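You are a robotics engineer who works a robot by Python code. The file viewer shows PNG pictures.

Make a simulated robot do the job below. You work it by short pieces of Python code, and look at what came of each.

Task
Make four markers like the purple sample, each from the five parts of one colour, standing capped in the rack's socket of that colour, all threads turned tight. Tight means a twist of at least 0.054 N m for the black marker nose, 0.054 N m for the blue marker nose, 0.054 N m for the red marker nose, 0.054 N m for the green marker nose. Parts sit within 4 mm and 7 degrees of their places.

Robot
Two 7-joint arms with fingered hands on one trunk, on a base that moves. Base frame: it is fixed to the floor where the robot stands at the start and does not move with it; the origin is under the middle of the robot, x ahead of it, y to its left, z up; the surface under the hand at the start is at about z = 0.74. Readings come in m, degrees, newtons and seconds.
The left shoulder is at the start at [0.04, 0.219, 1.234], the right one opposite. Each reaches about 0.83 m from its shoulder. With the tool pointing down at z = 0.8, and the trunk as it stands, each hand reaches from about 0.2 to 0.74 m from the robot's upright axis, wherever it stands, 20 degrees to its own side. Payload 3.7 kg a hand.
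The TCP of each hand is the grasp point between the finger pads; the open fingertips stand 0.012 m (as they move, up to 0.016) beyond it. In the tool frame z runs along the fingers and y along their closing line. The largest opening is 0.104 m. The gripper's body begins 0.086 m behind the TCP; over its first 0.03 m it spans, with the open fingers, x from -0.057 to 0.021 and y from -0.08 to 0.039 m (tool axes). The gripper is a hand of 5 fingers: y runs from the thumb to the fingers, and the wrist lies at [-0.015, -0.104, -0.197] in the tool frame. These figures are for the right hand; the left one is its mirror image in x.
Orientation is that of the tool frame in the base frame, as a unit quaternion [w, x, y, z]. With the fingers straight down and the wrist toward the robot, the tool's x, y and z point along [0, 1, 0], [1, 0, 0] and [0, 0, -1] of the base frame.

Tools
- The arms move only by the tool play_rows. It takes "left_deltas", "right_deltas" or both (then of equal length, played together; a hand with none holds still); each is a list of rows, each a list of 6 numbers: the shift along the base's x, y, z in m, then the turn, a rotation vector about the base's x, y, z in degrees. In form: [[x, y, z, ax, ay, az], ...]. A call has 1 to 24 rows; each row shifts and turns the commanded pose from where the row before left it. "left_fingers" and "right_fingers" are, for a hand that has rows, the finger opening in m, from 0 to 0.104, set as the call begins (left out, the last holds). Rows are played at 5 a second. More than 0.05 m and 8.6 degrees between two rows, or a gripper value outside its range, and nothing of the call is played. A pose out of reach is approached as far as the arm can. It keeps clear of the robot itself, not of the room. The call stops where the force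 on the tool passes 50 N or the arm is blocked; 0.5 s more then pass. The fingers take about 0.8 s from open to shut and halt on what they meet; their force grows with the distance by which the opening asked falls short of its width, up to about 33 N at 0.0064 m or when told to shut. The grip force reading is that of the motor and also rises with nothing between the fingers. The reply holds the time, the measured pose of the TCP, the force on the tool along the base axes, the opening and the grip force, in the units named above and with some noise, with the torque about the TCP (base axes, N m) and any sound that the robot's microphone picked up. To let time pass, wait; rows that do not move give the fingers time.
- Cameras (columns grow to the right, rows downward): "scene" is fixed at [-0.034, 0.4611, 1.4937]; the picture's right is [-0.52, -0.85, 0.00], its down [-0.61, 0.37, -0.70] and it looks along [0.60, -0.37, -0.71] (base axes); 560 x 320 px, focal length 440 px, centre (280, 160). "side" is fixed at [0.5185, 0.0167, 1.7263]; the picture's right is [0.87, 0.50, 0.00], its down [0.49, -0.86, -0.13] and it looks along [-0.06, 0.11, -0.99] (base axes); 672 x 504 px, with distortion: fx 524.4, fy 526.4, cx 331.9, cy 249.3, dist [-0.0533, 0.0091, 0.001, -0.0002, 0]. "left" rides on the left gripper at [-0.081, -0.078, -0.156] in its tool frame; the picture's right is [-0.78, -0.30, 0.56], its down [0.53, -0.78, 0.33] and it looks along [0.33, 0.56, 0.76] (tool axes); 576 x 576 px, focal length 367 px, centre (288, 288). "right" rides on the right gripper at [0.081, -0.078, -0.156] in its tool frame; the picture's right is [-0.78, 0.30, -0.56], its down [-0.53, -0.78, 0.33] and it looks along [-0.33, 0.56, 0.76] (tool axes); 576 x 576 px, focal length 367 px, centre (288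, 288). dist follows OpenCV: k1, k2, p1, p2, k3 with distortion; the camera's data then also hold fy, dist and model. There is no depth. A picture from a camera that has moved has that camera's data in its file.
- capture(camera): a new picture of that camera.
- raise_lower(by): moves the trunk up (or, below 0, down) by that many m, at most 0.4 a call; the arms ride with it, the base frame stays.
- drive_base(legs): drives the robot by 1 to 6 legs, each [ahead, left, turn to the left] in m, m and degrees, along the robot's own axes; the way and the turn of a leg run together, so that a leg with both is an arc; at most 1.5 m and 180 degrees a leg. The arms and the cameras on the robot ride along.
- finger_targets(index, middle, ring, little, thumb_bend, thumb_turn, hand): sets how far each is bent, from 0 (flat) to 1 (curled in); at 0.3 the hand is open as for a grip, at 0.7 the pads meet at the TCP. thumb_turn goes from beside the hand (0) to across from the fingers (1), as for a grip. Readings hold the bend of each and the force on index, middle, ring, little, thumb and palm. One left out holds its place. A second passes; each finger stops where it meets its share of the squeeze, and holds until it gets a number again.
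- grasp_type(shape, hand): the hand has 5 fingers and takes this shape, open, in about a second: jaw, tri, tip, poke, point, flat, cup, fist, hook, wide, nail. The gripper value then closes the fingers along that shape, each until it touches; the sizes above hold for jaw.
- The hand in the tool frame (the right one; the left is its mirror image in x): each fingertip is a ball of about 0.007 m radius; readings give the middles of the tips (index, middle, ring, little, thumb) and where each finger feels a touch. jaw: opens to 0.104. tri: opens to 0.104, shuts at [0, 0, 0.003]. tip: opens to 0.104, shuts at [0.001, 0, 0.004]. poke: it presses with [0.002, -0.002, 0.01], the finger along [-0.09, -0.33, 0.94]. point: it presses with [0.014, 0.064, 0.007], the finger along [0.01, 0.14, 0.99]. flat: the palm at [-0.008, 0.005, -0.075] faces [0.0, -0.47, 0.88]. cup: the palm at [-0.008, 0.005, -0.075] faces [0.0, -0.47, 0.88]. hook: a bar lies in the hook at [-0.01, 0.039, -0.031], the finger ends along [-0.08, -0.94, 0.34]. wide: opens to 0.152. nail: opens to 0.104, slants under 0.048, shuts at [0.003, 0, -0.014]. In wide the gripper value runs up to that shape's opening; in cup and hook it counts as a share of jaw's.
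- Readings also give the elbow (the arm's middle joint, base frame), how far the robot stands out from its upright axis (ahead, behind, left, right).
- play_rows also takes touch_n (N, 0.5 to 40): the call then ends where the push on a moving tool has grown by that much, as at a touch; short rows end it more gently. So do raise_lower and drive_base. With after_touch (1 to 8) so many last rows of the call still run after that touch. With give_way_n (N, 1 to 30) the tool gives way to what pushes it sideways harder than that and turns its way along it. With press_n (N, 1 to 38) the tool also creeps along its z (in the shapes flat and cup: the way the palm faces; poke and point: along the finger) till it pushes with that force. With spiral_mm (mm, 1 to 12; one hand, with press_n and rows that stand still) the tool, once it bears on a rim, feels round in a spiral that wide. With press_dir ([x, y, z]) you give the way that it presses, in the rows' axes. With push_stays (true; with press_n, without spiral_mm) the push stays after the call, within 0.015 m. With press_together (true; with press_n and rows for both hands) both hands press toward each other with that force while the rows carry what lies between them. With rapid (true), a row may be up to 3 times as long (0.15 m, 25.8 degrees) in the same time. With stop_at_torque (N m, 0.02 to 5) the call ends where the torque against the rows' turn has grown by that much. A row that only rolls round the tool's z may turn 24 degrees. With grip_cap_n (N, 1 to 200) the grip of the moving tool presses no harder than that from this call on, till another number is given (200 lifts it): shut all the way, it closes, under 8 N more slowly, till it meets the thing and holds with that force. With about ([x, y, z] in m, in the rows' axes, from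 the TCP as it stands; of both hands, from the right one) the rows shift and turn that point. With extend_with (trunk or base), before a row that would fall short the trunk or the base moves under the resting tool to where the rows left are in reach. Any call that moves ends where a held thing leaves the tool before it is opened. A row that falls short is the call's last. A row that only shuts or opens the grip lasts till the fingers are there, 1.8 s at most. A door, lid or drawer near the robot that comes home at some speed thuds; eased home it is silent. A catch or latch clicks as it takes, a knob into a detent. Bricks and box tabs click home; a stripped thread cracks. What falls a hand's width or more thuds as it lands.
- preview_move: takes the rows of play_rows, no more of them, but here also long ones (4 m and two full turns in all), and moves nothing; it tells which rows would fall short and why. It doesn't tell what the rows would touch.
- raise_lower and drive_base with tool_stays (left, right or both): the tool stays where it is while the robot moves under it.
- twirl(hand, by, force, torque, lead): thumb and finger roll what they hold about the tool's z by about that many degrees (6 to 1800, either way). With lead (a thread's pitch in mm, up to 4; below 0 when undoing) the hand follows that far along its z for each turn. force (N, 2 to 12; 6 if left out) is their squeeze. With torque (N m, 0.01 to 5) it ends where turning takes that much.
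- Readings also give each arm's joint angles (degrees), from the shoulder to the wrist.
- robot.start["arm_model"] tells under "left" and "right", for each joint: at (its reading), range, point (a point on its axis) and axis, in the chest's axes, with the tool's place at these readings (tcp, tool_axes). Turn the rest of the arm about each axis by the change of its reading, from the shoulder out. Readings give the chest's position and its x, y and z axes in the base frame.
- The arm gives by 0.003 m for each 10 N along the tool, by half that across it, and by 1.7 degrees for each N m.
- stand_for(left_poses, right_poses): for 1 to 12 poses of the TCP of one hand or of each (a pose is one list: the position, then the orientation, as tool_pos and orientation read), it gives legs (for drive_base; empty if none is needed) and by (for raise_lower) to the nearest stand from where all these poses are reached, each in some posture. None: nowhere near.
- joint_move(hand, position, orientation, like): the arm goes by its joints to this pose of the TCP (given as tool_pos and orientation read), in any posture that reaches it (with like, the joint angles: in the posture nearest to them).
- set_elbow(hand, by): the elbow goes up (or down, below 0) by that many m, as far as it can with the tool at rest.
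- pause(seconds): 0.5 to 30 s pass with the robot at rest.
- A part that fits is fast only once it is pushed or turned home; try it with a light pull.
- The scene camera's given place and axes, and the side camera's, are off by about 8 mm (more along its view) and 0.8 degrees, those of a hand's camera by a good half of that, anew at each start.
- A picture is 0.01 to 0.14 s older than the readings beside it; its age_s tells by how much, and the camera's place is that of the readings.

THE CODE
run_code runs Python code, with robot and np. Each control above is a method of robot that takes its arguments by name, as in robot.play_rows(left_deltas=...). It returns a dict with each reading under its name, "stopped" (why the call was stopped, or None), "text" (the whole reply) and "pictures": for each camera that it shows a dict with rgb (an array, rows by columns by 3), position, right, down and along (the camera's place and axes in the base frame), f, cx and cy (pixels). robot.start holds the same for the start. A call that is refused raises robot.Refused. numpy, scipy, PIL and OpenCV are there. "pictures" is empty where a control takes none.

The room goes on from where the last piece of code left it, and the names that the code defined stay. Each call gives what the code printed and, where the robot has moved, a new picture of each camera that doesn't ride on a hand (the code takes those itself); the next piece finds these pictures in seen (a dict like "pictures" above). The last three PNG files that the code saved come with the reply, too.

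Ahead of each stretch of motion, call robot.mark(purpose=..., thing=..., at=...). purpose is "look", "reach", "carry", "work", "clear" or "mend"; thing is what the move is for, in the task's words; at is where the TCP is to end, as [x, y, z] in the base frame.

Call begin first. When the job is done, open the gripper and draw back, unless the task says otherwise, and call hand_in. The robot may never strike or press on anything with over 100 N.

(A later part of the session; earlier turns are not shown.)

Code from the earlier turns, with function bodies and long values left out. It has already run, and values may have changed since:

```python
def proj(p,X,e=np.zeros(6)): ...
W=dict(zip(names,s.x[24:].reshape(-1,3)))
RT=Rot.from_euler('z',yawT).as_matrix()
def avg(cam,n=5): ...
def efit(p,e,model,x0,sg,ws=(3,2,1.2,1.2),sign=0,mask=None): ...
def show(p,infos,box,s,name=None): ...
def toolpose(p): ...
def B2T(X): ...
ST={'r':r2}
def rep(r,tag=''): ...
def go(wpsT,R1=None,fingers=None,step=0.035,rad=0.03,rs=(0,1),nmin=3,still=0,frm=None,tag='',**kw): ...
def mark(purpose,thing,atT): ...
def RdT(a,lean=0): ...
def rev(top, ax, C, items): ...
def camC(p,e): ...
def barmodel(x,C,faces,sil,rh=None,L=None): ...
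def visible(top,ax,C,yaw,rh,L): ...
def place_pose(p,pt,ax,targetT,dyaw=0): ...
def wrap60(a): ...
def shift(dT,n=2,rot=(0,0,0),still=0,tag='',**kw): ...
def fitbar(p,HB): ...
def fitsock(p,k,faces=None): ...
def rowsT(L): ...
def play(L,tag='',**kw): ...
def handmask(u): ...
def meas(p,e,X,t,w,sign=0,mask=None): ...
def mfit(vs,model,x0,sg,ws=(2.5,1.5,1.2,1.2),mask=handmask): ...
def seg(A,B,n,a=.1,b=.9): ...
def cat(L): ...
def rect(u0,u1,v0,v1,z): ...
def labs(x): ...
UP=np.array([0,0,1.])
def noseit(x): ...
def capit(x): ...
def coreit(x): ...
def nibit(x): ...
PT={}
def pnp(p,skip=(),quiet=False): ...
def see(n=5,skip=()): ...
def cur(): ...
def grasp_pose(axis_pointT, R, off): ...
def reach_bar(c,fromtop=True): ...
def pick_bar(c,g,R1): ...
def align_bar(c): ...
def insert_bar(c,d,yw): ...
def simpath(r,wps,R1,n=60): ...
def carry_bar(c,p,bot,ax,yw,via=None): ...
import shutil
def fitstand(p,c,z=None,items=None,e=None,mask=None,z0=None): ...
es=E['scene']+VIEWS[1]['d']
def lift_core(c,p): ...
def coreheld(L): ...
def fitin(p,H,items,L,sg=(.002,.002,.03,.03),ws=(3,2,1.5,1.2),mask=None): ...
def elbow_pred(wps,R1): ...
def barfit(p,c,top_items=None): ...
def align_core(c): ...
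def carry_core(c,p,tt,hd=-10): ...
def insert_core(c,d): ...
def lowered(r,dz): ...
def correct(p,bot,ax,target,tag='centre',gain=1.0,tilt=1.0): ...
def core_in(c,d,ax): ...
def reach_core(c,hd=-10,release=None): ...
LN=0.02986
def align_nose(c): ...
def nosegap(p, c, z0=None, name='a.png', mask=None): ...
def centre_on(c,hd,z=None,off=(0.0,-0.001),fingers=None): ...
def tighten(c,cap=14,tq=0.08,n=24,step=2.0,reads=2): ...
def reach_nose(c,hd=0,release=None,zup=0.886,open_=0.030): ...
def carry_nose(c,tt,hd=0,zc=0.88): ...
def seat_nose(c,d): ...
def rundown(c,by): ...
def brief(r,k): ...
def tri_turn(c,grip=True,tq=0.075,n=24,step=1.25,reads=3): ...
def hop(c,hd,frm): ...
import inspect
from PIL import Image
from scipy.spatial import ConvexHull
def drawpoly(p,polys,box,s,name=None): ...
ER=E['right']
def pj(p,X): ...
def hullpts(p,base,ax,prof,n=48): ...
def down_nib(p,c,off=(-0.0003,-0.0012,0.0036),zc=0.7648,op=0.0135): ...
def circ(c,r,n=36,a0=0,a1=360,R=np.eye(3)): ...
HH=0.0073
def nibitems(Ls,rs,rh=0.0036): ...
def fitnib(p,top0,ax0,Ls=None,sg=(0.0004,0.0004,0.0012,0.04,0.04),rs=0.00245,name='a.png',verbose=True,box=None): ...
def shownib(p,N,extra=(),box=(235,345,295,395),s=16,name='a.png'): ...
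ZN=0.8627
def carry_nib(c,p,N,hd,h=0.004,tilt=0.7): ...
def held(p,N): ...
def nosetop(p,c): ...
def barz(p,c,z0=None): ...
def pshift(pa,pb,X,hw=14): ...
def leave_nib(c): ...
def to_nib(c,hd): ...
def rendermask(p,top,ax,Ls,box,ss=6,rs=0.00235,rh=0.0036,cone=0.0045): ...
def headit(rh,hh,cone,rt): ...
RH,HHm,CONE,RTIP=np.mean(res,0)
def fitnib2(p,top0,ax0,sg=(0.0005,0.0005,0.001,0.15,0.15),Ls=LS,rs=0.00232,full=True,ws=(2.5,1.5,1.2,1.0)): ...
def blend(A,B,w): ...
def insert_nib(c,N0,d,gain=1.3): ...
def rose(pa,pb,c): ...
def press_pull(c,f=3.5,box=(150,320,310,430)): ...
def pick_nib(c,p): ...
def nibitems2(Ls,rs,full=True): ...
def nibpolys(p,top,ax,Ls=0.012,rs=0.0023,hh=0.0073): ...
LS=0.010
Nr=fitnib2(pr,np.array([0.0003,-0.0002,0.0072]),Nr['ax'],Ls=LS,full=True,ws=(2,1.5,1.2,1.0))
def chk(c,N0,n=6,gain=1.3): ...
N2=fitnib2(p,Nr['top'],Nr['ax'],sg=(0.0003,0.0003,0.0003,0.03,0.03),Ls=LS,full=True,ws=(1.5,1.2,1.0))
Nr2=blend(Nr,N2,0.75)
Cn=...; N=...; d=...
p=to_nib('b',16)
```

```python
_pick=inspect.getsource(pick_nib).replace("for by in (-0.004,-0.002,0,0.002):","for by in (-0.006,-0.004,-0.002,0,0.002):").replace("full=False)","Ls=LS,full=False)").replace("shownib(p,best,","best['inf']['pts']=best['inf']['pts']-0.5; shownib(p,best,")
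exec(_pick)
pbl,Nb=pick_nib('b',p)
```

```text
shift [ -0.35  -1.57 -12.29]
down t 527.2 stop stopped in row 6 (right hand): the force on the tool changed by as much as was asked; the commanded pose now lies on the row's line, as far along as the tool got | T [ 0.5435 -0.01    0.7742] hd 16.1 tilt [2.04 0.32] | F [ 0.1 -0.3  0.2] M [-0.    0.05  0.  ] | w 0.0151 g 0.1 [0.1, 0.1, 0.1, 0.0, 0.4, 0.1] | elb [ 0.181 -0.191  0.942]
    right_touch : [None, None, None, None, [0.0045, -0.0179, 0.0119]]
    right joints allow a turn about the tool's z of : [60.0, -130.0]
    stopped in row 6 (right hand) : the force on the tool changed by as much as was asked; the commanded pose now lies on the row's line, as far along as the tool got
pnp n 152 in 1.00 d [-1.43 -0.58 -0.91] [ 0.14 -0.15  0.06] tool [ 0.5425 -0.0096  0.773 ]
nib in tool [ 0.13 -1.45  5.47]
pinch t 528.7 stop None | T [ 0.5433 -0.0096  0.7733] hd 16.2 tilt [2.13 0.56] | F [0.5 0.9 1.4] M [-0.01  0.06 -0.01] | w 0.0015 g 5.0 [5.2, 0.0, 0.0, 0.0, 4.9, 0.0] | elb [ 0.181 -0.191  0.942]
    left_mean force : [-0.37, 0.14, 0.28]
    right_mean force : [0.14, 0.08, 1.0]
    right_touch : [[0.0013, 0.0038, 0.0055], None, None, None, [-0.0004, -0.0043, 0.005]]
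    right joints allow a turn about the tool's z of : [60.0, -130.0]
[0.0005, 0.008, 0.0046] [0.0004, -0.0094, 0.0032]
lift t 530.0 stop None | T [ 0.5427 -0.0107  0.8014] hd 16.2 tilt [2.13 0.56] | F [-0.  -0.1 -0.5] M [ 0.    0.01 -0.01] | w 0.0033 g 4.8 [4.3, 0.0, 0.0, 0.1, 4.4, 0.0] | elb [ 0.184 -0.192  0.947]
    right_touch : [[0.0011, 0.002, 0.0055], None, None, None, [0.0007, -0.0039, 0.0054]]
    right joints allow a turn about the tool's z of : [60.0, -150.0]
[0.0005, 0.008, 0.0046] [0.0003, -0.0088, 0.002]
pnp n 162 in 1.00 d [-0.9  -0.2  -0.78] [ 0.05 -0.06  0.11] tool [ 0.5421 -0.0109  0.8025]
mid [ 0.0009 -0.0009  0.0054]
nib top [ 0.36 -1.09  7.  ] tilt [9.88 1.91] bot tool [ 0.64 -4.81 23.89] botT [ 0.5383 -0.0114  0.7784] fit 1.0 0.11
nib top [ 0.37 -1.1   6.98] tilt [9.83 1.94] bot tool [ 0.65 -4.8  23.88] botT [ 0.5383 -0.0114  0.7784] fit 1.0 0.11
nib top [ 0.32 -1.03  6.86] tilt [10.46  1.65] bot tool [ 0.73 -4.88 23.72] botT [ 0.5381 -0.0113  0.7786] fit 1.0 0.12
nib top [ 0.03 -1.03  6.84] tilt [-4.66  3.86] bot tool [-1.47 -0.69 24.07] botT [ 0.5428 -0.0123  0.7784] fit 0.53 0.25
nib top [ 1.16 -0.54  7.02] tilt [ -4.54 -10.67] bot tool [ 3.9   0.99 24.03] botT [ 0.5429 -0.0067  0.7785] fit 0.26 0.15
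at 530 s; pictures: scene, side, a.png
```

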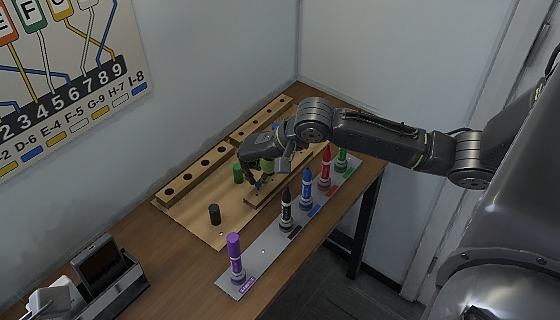

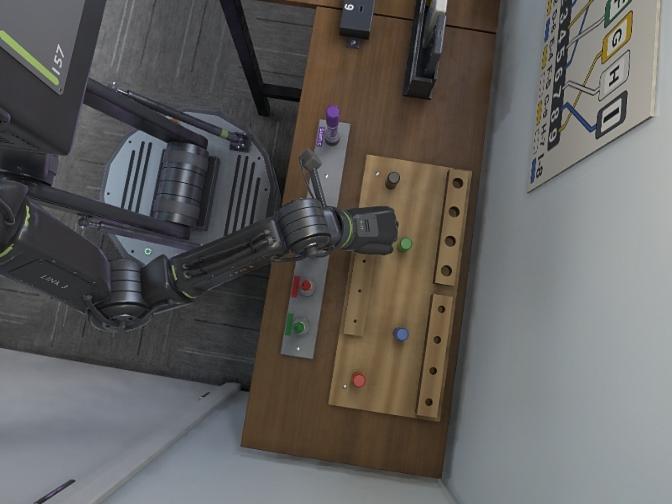

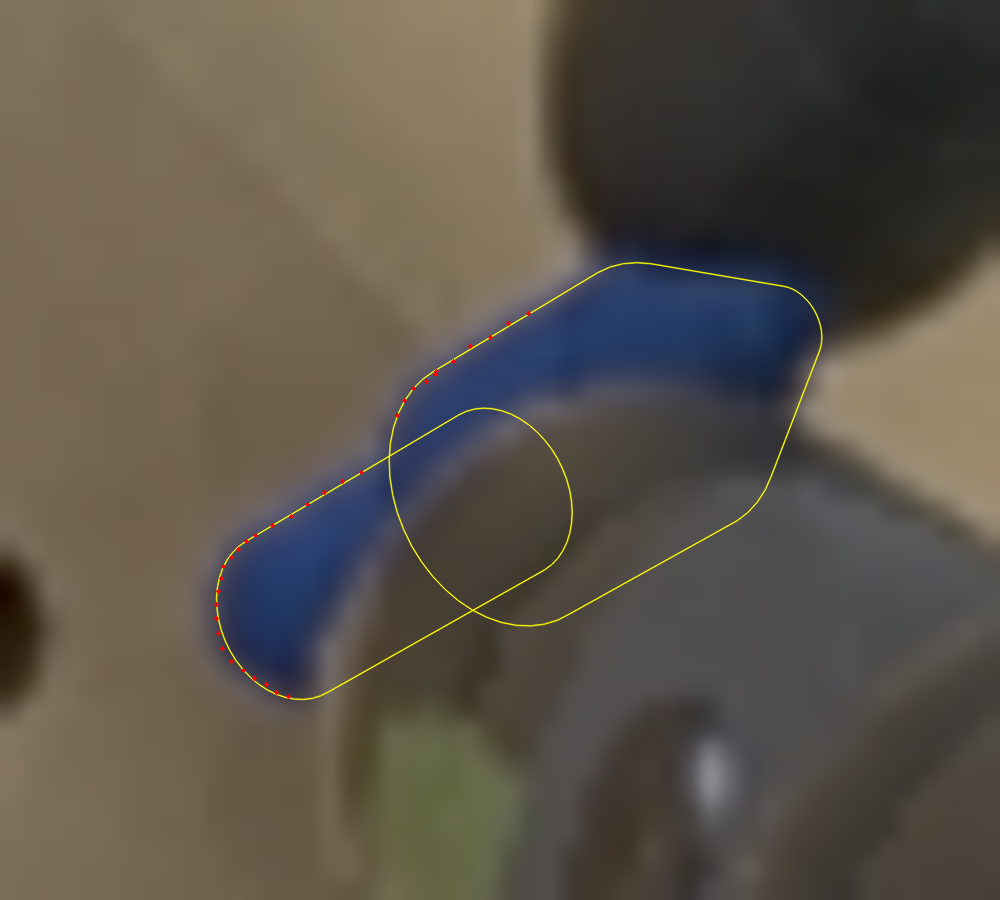

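```python
Nb=fitnib2(pbl,np.array([0.0005,-0.0008,0.0072]),Nb['ax'],Ls=LS,full=True,ws=(2,1.5,1.2,1.0))
r=carry_nib('b',pbl,Nb,4,h=0.005,tilt=0.85)
print(r['right_fingertips'][0],r['right_fingertips'][4],r['right_joint angles'])
p,N,Cn,d=chk('b',Nb)
N2=fitnib2(p,Nb['top'],Nb['ax'],sg=(0.0003,0.0003,0.0003,0.03,0.03),Ls=LS,full=True,ws=(1.5,1.2,1.0)); N2['inf']['pts']=N2['inf']['pts']-0.5; shownib(p,N2,box=(235,345,290,395),s=18,name='b.png')
```

```text
nib top [ 0.18 -0.8   6.91] tilt [11.54  1.38] bot tool [ 0.75 -4.94 23.7 ] botT [ 0.5381 -0.0113  0.7786] fit 0.98 0.14
elbow will be [ 0.091 -0.179  0.922] min v -0.191 q [ -1.  14. -23. 131. -18. -88.  42.]
carry t 532.2 stop None | T [ 0.4459 -0.0596  0.8927] hd 4.2 tilt [12.05 -0.59] | F [-0.4 -0.5 -0.4] M [-0.   -0.01  0.01] | w 0.0033 g 5.1 [4.0, 0.0, 0.0, 0.0, 4.4, 0.1] | elb [ 0.085 -0.231  0.937]
    right_touch : [[0.001, 0.0024, 0.0059], None, None, None, [0.0012, -0.0039, 0.0055]]
    right joints allow a turn about the tool's z of : [60.0, -280.0]
aim [ 0.4461 -0.0602  0.8919]
[0.0005, 0.008, 0.0046] [0.0005, -0.009, 0.0035] [-2.7, 24.0, -20.4, 132.9, -1.0, -76.7, 28.3]
pnp n 363 in 0.99 d [ 0.66 -0.08  0.25] [ 0.04 -0.04 -0.03] tool [ 0.4454 -0.0599  0.8927]
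b gap mm 0.21 top off [0.2472 0.2631] 0.79
shank end - bore mm [-1.05  0.18  5.77] tilt [ 1.8  -0.31]
nib top [ 0.69 -0.92  7.26] tilt [ 2.41 -1.4 ] bot tool [ 1.6  -5.22 23.99] botT [ 0.4453 -0.0589  0.8681] fit 0.98 0.21
at 532 s; pictures: scene, side, a.png, b.png
```

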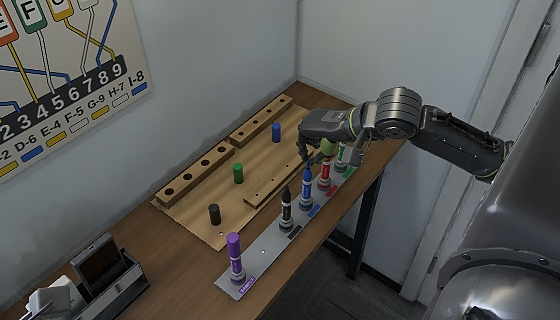

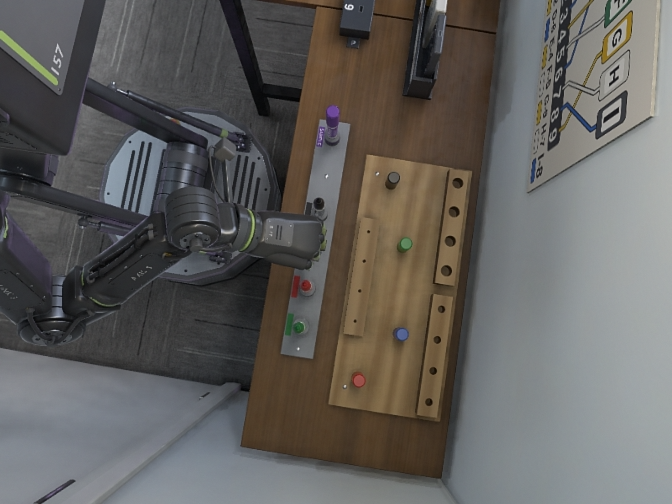

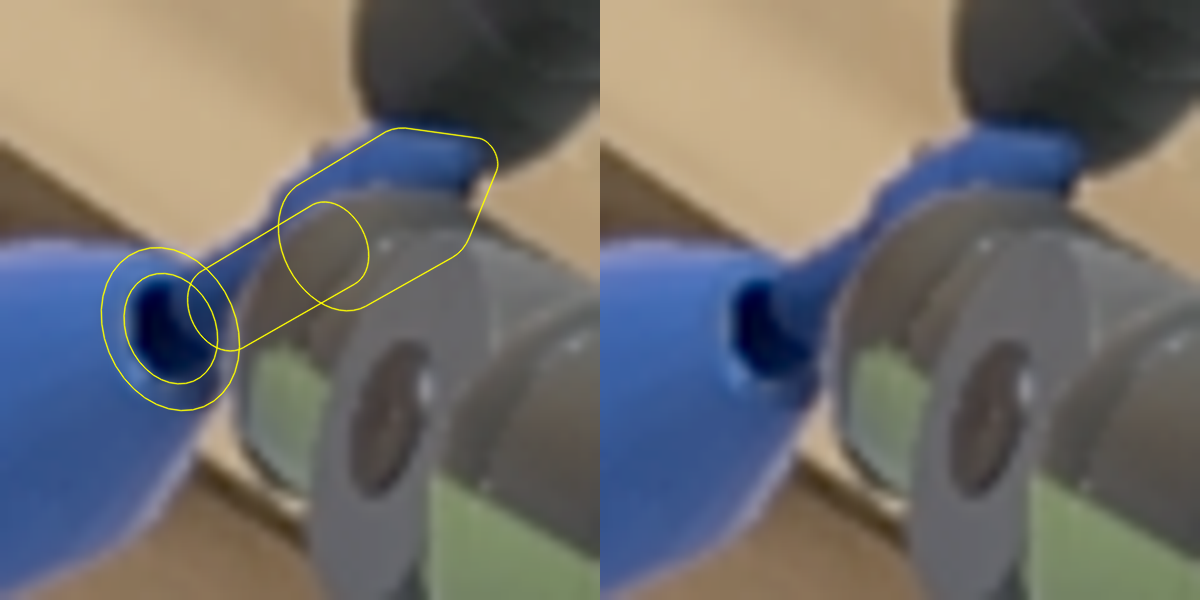

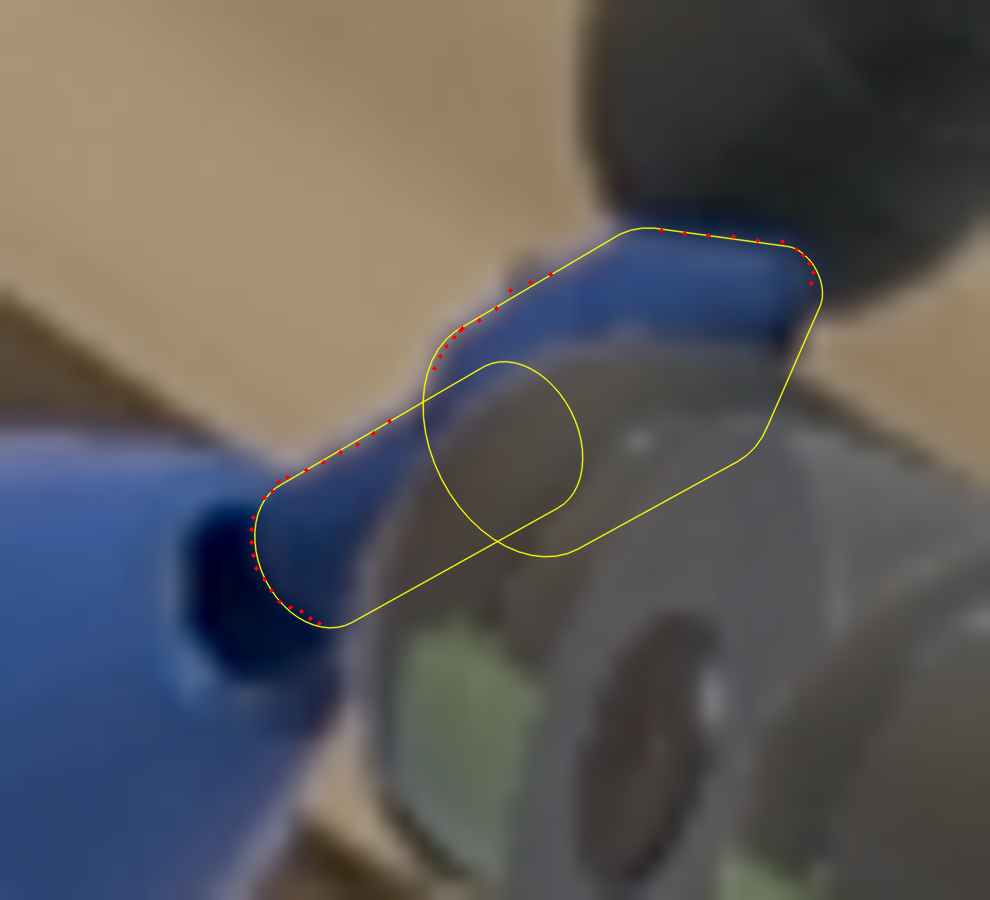

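```python
Nb2=blend(Nb,N2,0.7); N=held(p,Nb2); d=B2T(N['bot'])-B2T(Cn); print(d*1e3)
mark('work','blue marker nib',[0.4465,-0.0605,0.877])
r=play([[-d[0],-d[1],-0.0015,0,0,0],[0,0,0.002+0.0015-d[2],0,0,0]],'centre')
p,N,Cn,d=chk('b',Nb2); shutil.copy('a.png','b.png')
if np.hypot(*d[:2])<0.0007:
    r,(p,N,Cn,d)=insert_nib('b',Nb2,d)
```

```text
[-1.2375  0.7589  5.5126]
centre t 533.0 stop None | T [ 0.4475 -0.0598  0.8898] hd 4.1 tilt [11.94 -0.84] | F [ 0.9 -0.5  0.8] M [0.04 0.01 0.01] | w 0.0033 g 4.8 [4.1, 0.1, 0.0, 0.0, 4.3, 0.0] | elb [ 0.086 -0.233  0.937]
    right_touch : [[0.0009, 0.0031, 0.0059], None, None, None, [0.0013, -0.0038, 0.0052]]
    right joints allow a turn about the tool's z of : [60.0, -280.0]
pnp n 362 in 0.99 d [0.29 0.14 0.18] [-0.04 -0.04  0.09] tool [ 0.4469 -0.0608  0.8885]
b gap mm 0.07 top off [0.7786 0.1536] 0.8
shank end - bore mm [-0.5  -0.08  1.36] tilt [ 2.34 -1.02]
insert t 535.1 stop stopped in row 8 (right hand): the force on the tool changed by as much as was asked; the commanded pose now lies on the row's line, as far along as the tool got | T [ 0.4482 -0.0605  0.8817] hd 4.0 tilt [11.89 -0.59] | F [ 0.4  0.  -0.1] M [0.01 0.04 0.01] | w 0.0016 g 5.2 [3.6, 0.0, 0.1, 0.0, 3.6, 0.1] | elb [ 0.08 -0.23  0.94]
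    right_touch : [[0.0016, 0.0021, 0.0052], None, None, None, [0.0007, -0.0029, 0.008]]
    right joints allow a turn about the tool's z of : [60.0, -280.0]
    heard : snap
    stopped in row 8 (right hand) : the force on the tool changed by as much as was asked; the commanded pose now lies on the row's line, as far along as the tool got
sunk 0.008099999999999996
[0.0017, 0.0071, 0.0042] [-0.0001, -0.0091, 0.0027]
pnp n 362 in 0.97 d [ 1.02 -0.17 -0.51] [ 0.03 -0.01 -0.01] tool [ 0.4479 -0.0604  0.8808]
b gap mm -0.04 top off [2.0295 0.1532] 0.79
shank end - bore mm [-1.06  0.31 -6.38] tilt [ 2.38 -1.03]
at 535 s; pictures: scene, side, b.png, a.png
```

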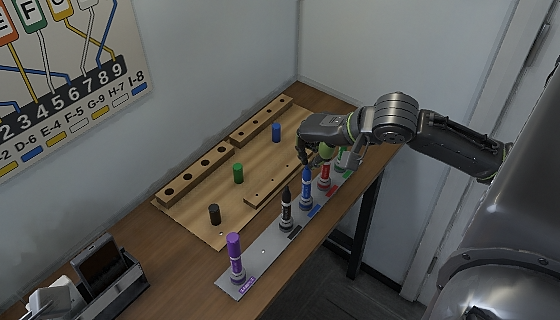

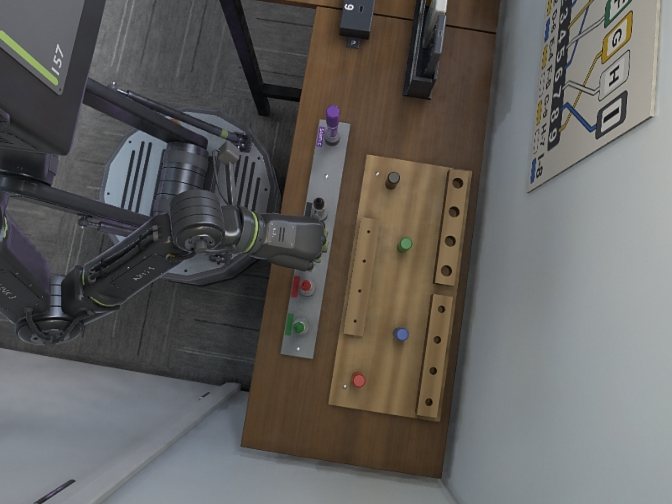

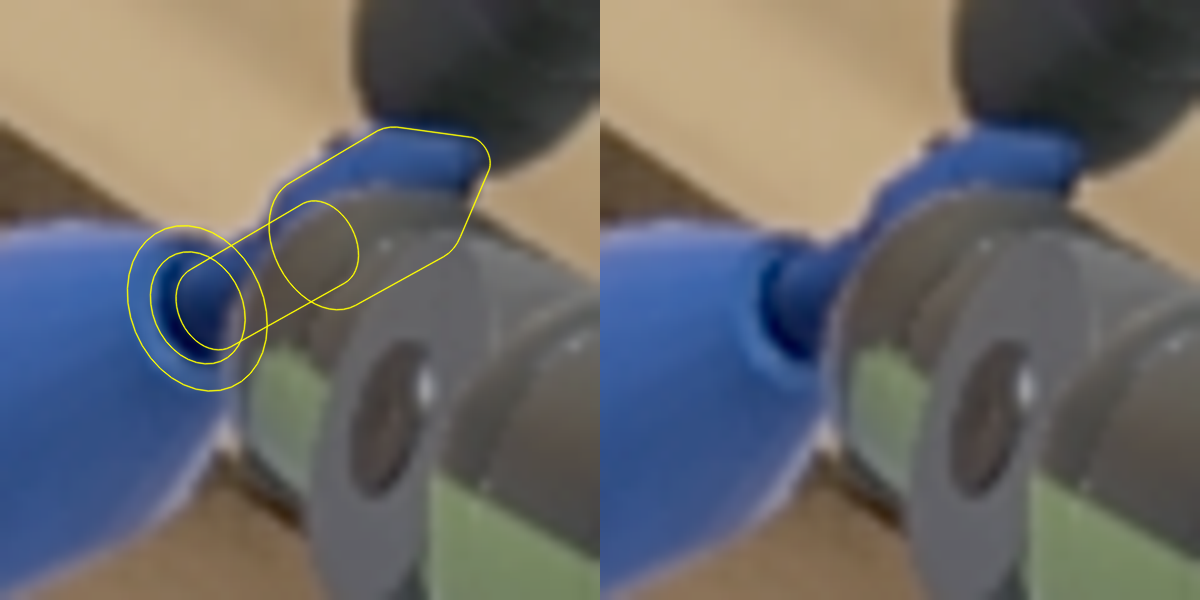

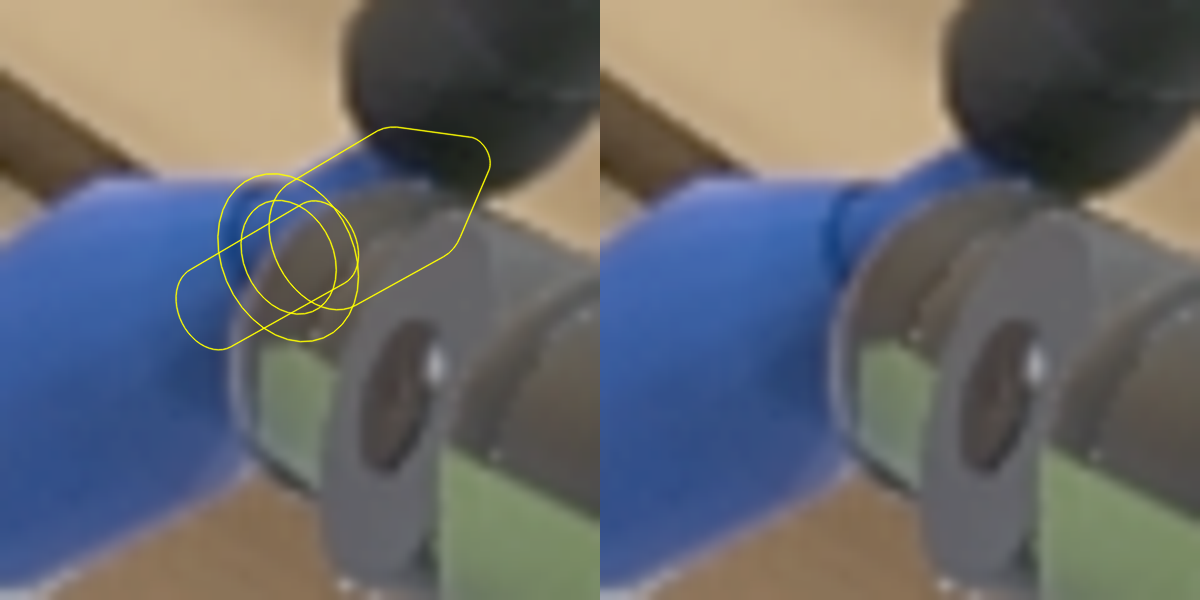

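```python
r=play([[-0.0008,0,-0.001,0,0,0],[-0.0008,0,-0.001,0,0,0],[0,0,-0.001,0,0,0],[0,0,-0.001,0,0,0]],'press on',touch_n=5.0)
print(r['right_fingertips'][0],r['right_fingertips'][4])
p,N,Cn,d=chk('b',Nb2); shutil.copy('a.png','b.png')
press_pull('b',3.5,box=(130,330,310,470))
```

```text
press on t 536.4 stop None | T [ 0.4461 -0.0606  0.8792] hd 4.1 tilt [12.12 -0.69] | F [-0.3 -0.6  4.4] M [-0.01  0.    0.02] | w 0.0016 g 5.0 [5.9, 0.1, 0.0, 0.0, 5.5, 0.1] | elb [ 0.078 -0.231  0.938]
    right_touch : [[0.0003, 0.0018, 0.0047], None, None, None, [0.0009, -0.004, 0.0063]]
    right joints allow a turn about the tool's z of : [60.0, -290.0]
[0.0017, 0.0071, 0.0042] [-0.0001, -0.0091, 0.0027]
pnp n 360 in 0.99 d [-0.5   0.12 -1.01] [0.02 0.03 0.07] tool [ 0.4462 -0.0602  0.8798]
b gap mm 0.05 top off [0.7976 0.3634] 0.78
shank end - bore mm [-1.15  0.32 -7.42] tilt [ 2.14 -1.12]
press t 537.2 stop None | T [ 0.446  -0.0603  0.8794] hd 4.1 tilt [12.12 -0.69] | F [-0.9  1.2  3.8] M [-0.01  0.   -0.01] | w 0.0016 g 4.6 [5.2, 0.1, 0.1, 0.0, 5.0, 0.1] | elb [ 0.078 -0.23   0.938]
    left_mean force : [-0.28, 0.4, 0.05]
    right_mean force : [0.1, -0.29, 4.42]
    right_touch : [[0.0009, 0.0017, 0.0046], None, None, None, [0.0003, -0.0034, 0.0072]]
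    right joints allow a turn about the tool's z of : [60.0, -290.0]
pnp n 363 in 0.98 d [-0.43  0.15 -1.  ] [0.03 0.02 0.07] tool [ 0.4461 -0.0599  0.88  ]
pull t 538.0 stop None | T [ 0.447  -0.0604  0.8816] hd 4.1 tilt [11.88 -0.74] | F [-0.5  0.1 -0.7] M [0. 0. 0.] | w 0.0014 g 5.0 [3.1, 0.0, 0.0, 0.0, 3.2, 0.1] | elb [ 0.08  -0.232  0.939]
    right_touch : [[0.0012, 0.0018, 0.0048], None, None, None, [0.0007, -0.0023, 0.0078]]
    right joints allow a turn about the tool's z of : [60.0, -280.0]
pnp n 363 in 0.99 d [ 0.01  1.13 -0.41] [-0.02 -0.01 -0.02] tool [ 0.4463 -0.0605  0.882 ]
marker rose mm [0.76 0.94] hand rose mm 2.0 hand side [ 0.18 -0.57]
at 538 s; pictures: scene, side, b.png, a.png
```

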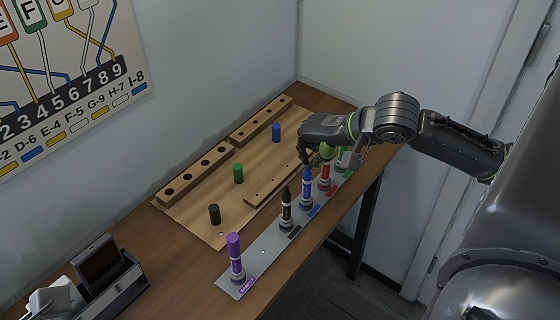

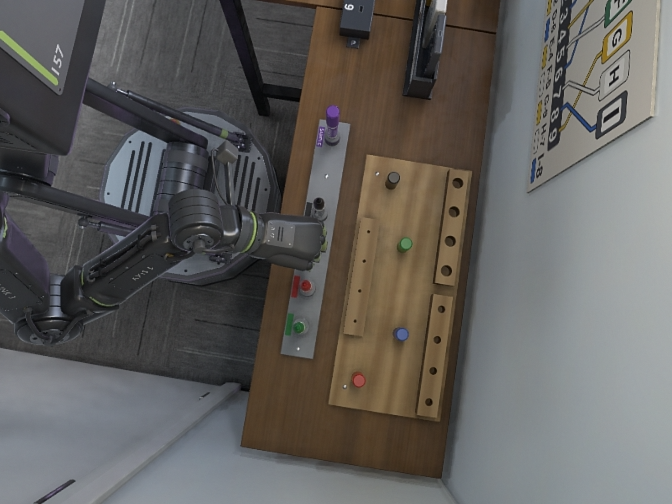

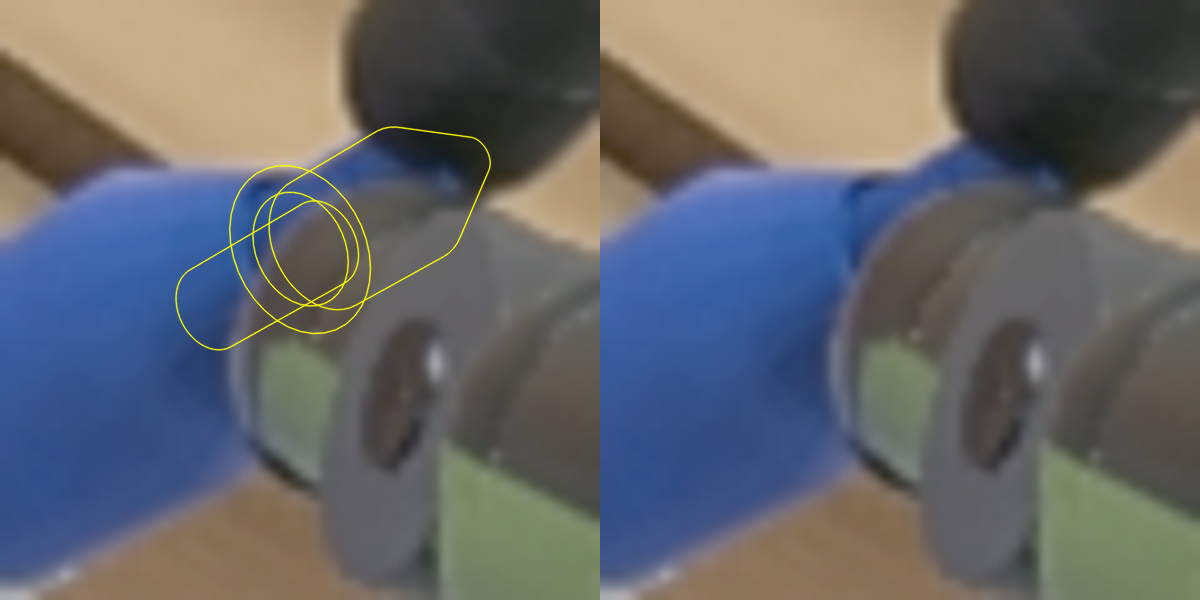

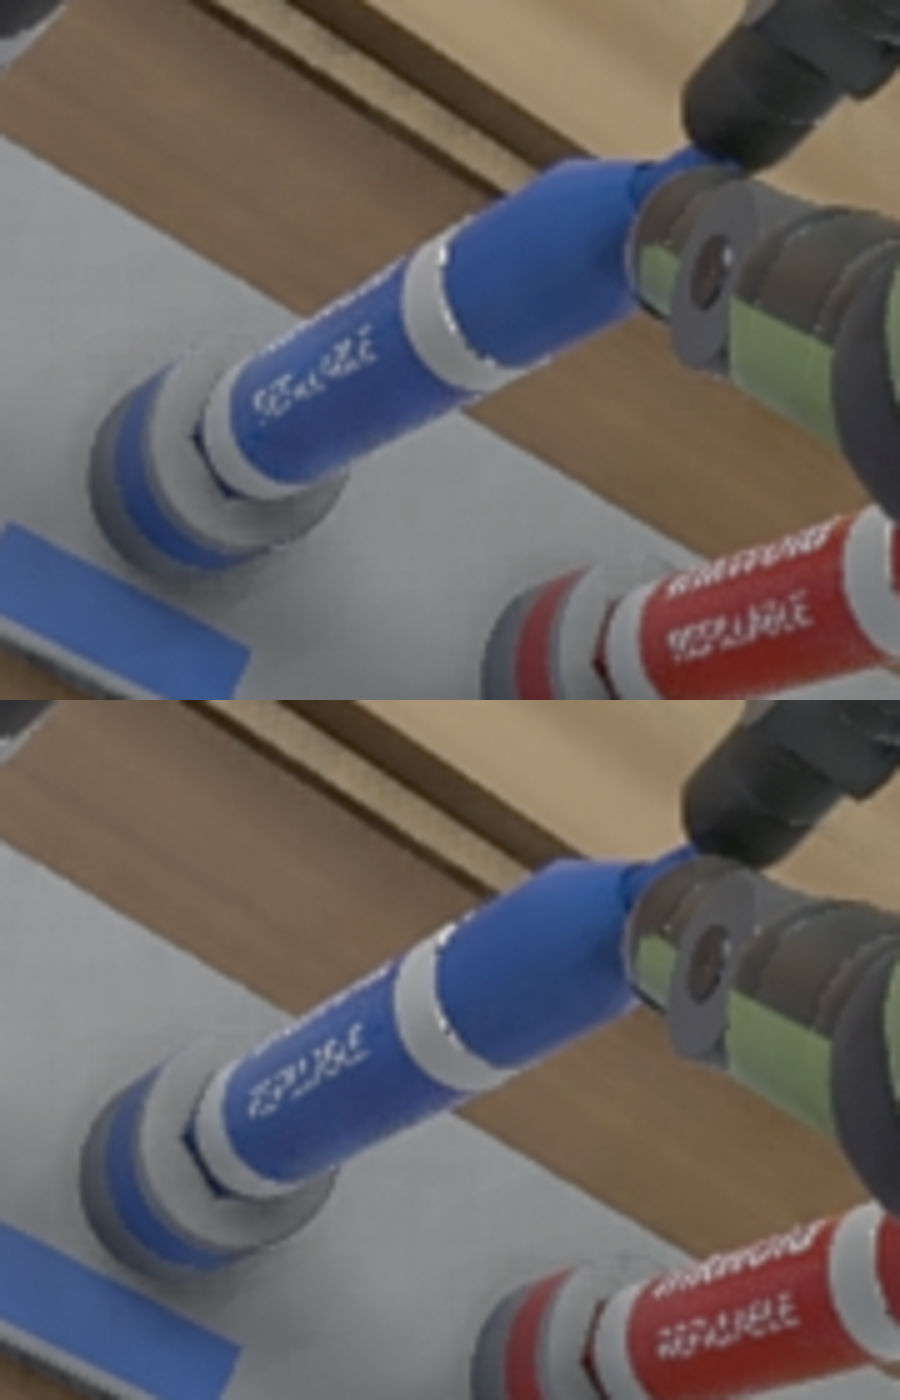

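```python
r=play([[0,0,-0.0015,0,0,0]],'set down',touch_n=2.0)
tT=B2T(np.array(r['right_tool_pos'])); mark('clear','blue marker nib',[tT[0],tT[1],0.90])
r=play([[0]*6],'open',right_fingers=0.020)
OFFC=np.array([-0.0005,0.0003,0.004]); ZG=0.7924-0.012
def cap_pose(c,hd):
    R1=RdT(hd,1.7); cp=B2T(PT['cap_'+c]); return grasp_pose([cp[0],cp[1],ZG],R1,OFFC),R1
t,R=cur(); tT=B2T(t); g,R1=cap_pose('g',0)
mark('reach','green marker cap',g)
wp=[[tT[0],tT[1],0.904],[0.52,-0.045,0.898],[g[0],g[1],0.845]]
elbow_pred(wp,R1)
r=go(wp,R1,step=0.03,rad=0.03,rs=(0.15,0.85),frm=(t,R),tag='to cap')
r=robot.grasp_type(shape='tri',hand='right'); rep(r,'tri')
p=see(8); pc0=p
Image.fromarray(np.clip(p['rgb'],0,255).astype(np.uint8)).resize((1152,1152),Image.LANCZOS).save('a.png')
s=avg('scene',10); im=np.clip(s['rgb'],0,255).astype(np.uint8)
Image.fromarray(im[110:300,200:380]).resize((1080,1140),Image.BICUBIC).save('b.png')
```

```text
set down t 538.5 stop None | T [ 0.4471 -0.06    0.8811] hd 4.1 tilt [11.88 -0.74] | F [-0.8 -0.   0.1] M [0.02 0.02 0.01] | w 0.0014 g 5.3 [3.4, 0.0, 0.0, 0.0, 3.4, 0.1] | elb [ 0.08  -0.232  0.939]
    right_touch : [[0.0005, 0.002, 0.0052], None, None, None, [0.0012, -0.0032, 0.0068]]
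    right joints allow a turn about the tool's z of : [60.0, -280.0]
open t 540.0 stop None | T [ 0.4472 -0.0592  0.8809] hd 4.1 tilt [11.88 -0.74] | F [-0.1 -0.2 -0.1] M [0.03 0.01 0.01] | w 0.0212 g 0.1 [0.1, 0.0, 0.0, 0.0, 0.0, 0.0] | elb [ 0.08  -0.232  0.939]
    left_mean force : [0.21, -0.14, 0.23]
    right_mean force : [0.07, -0.17, 0.12]
    right joints allow a turn about the tool's z of : [60.0, -280.0]
pnp n 365 in 0.98 d [ 0.79 -0.57  0.65] [ 0.03  0.03 -0.04] tool [ 0.4462 -0.0601  0.8813]
elbow will be [ 0.245 -0.111  0.961] min v -0.223 q [ 29.   2. -22.  84. -12. -83.  41.]
to cap t 542.4 stop None | T [ 0.61   -0.0258  0.8436] hd 0.0 tilt [ 1.88 -0.1 ] | F [ 0.9  0.8 -0.3] M [ 0.01  0.01 -0.01] | w 0.0215 g 0.1 [0.0, 0.0, 0.0, 0.0, 0.1, 0.1] | elb [ 0.24  -0.169  0.965]
    right joints allow a turn about the tool's z of : [110.0, -110.0]
tri t 543.3 stop None | T [ 0.6101 -0.0259  0.8436] hd 0.0 tilt [ 2.13 -0.07] | F [-0.2  0.1 -0.2] M [ 0.01 -0.01  0.02] | w 0.0931 g 0.1 [0.1, 0.1, 0.0, 0.1, 0.0, 0.1] | elb [ 0.241 -0.167  0.964]
pnp n 191 in 0.87 d [ 1.67 -0.9  -0.41] [-0.01 -0.25 -0.07] tool [ 0.6094 -0.0259  0.8449]
at 543 s; pictures: scene, side, a.png, b.png
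```

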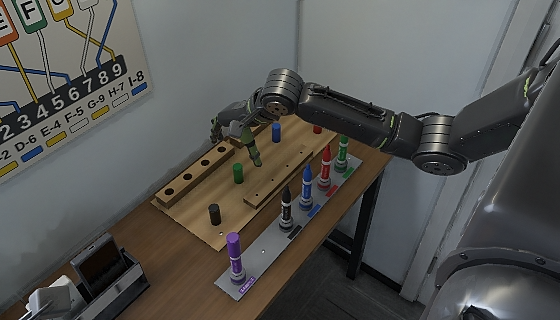

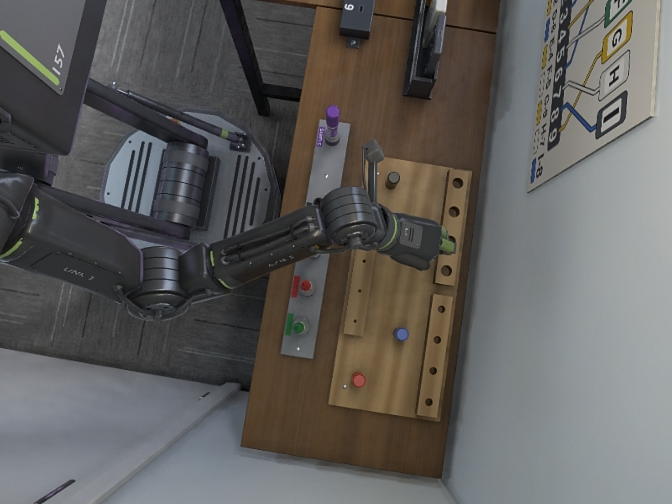

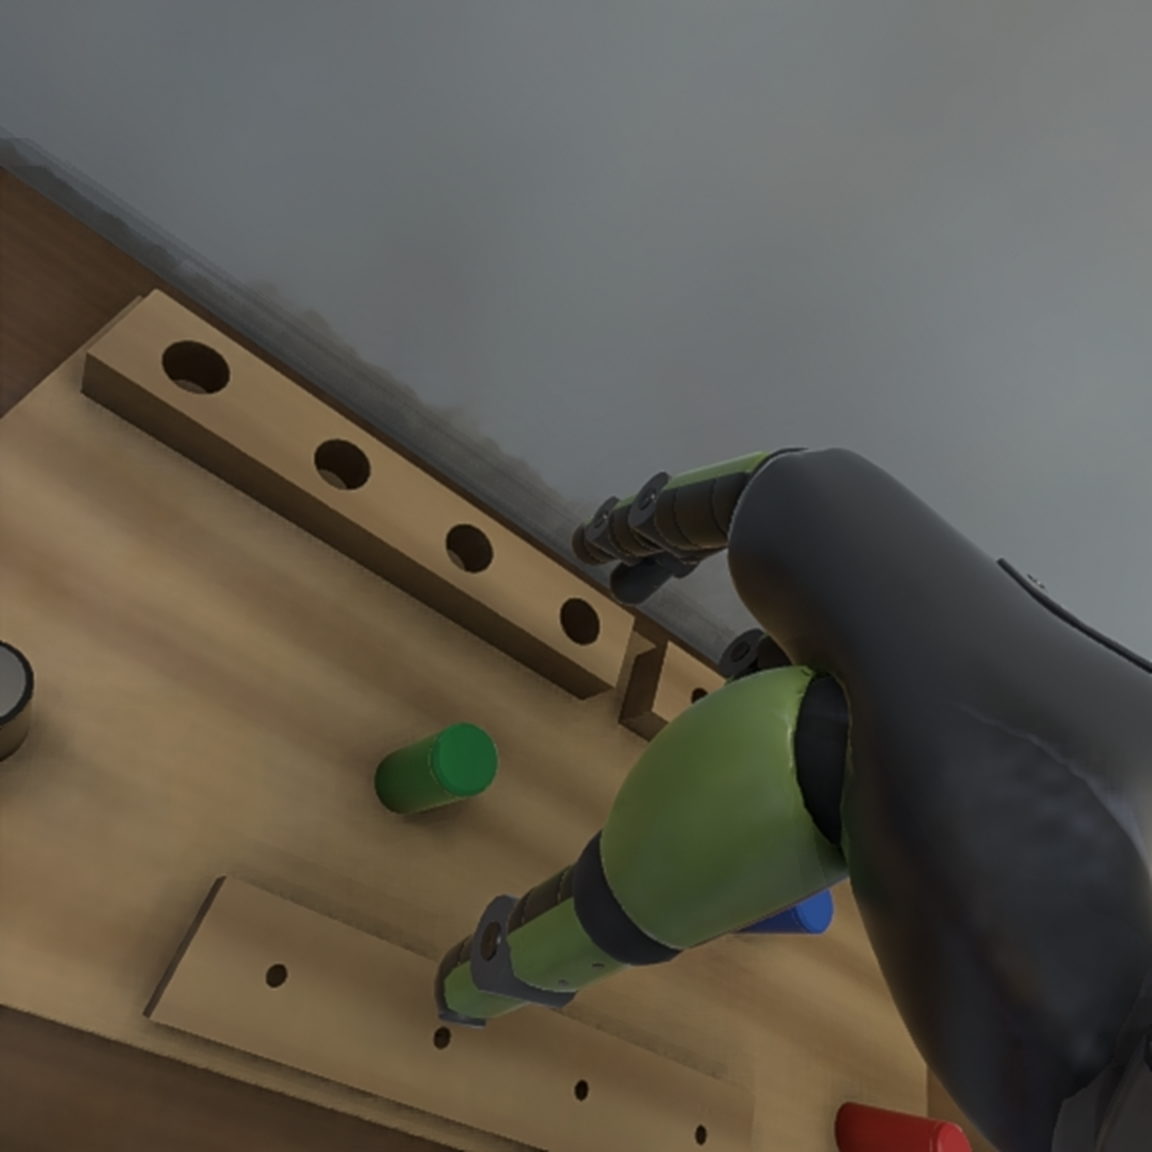

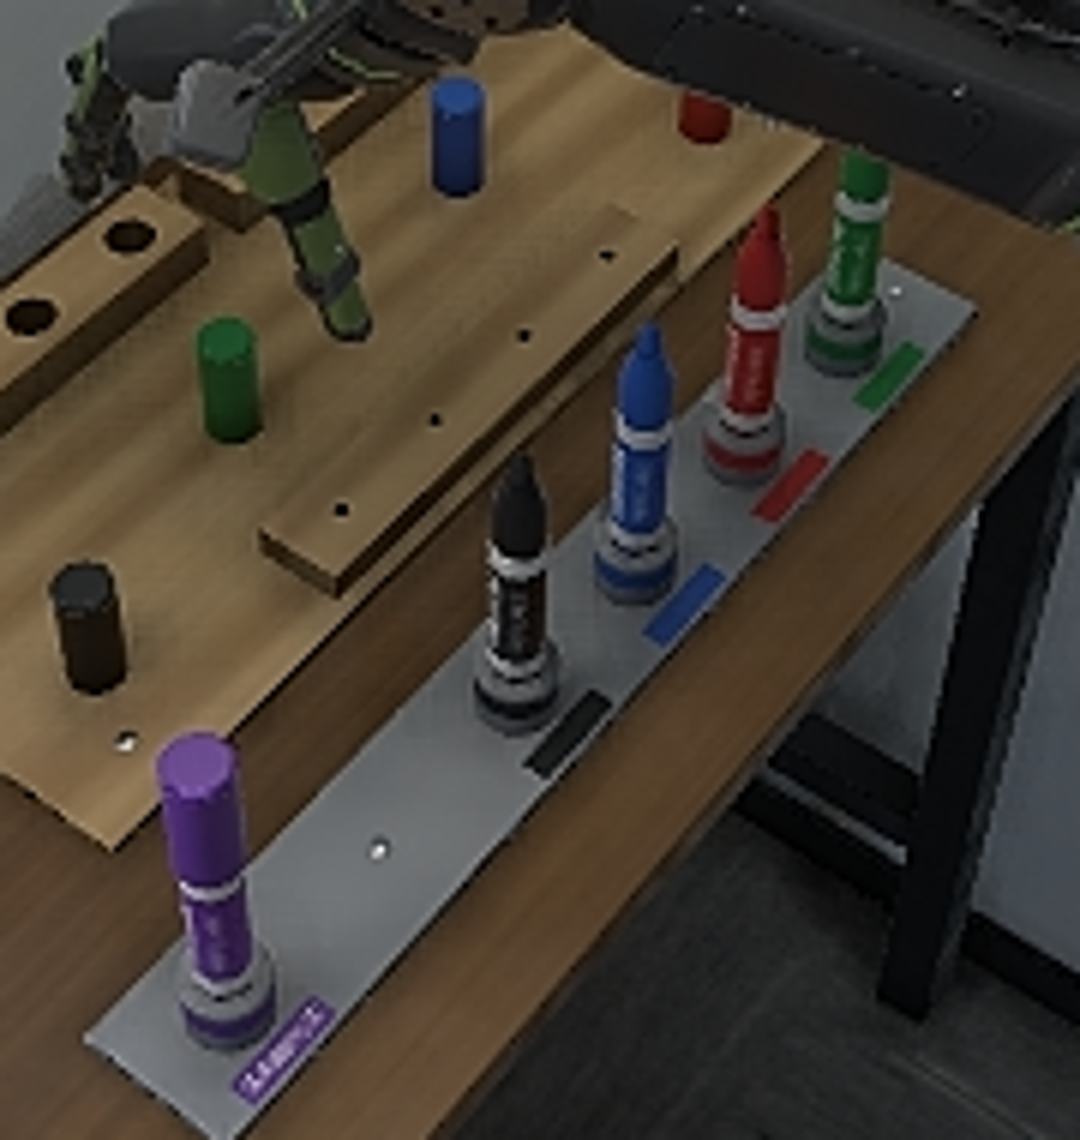

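```python
def hull2(p,e,base,prof,n=32):
    a=np.linspace(0,2*np.pi,n,endpoint=False); X=np.vstack([base+[0,0,s_]+rr*np.c_[np.cos(a),np.sin(a),0*a] for rr,s_ in prof])
    uv=proj(p,X,e); return uv[ConvexHull(uv).vertices]-0.5
ims=[]
for c in 'kbr':
    b=W['sock_'+c].copy(); b[2]=ZN
    q=hull2(s,es,b,[(RH,0),(RH,HH),(RTIP,HH+CONE)]); q2=hull2(s,es,b,[(0.00465,0),(0.0089,-0.0136),(0.0089,-LN)])
    x,y=q.mean(0); bx=(int(x)-12,int(y)-10,int(x)+12,int(y)+24)
    ims.append(np.vstack([drawpoly(s,[q,q2],bx,14),drawpoly(s,[],bx,14)]))
Image.fromarray(np.hstack(ims)).save('b.png')
g,R1=cap_pose('g',0)
r=go([[g[0],g[1],0.808]],R1,fingers=0.038,step=0.012,tag='hover cap')
def look_cap(c):
    p=see(6,skip=('cap_'+c,)); P,R=toolpose(p); C=camC(p,ER); X=PT['cap_'+c]
    it=[('c',0.01065,0.0004,110,260,14),('s',0.01095,0.003,0.01095,0.0455,(-1,),10),('s',0.01095,0.025,0.01095,0.0455,(1,),6),('c',0.01095,0.0475,-70,80,14)]
    x,inf=efit(p,ER,lambda y:rev(np.array([y[0],y[1],X[2]]),UP,C,it),X[:2],[.002,.002],ws=(3,2,1.2,1.2))
    print('cap - expected mm',(RT.T@np.array([*(x-X[:2]),0]))[:2]*1e3,round(inf['frac'],2)); Xc=np.array([*x,ZG])
    print('cap in tool',(R.T@(Xc-P)*1e3).round(2),[ST['r']['right_fingertips'][i] for i in (0,1,4)])
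    show(p,[inf],(190,300,330,440),7,'a.png'); return p,Xc
p,Xc=look_cap('g')
```

```text
hover cap t 544.9 stop None | T [ 0.608  -0.0241  0.8082] hd -0.1 tilt [ 1.94 -0.2 ] | F [0.3 0.4 0.2] M [-0.02 -0.02 -0.04] | w 0.0391 g 0.1 [0.1, 0.0, 0.1, 0.0, 0.0, 0.0] | elb [ 0.232 -0.166  0.959]
    right joints allow a turn about the tool's z of : [100.0, -100.0]
pnp n 133 in 0.93 d [-0.13 -1.2  -0.38] [-0.04 -0.29  0.02] tool [ 0.6084 -0.0246  0.8082]
cap - expected mm [-0.4469 -0.1949] 0.86
cap in tool [-1.31 -0.61 27.82] [[0.0083, 0.0245, 0.0038], [-0.0099, 0.0249, 0.0045], [-0.0009, -0.027, 0.0025]]
at 545 s; pictures: scene, side, b.png, a.png
```

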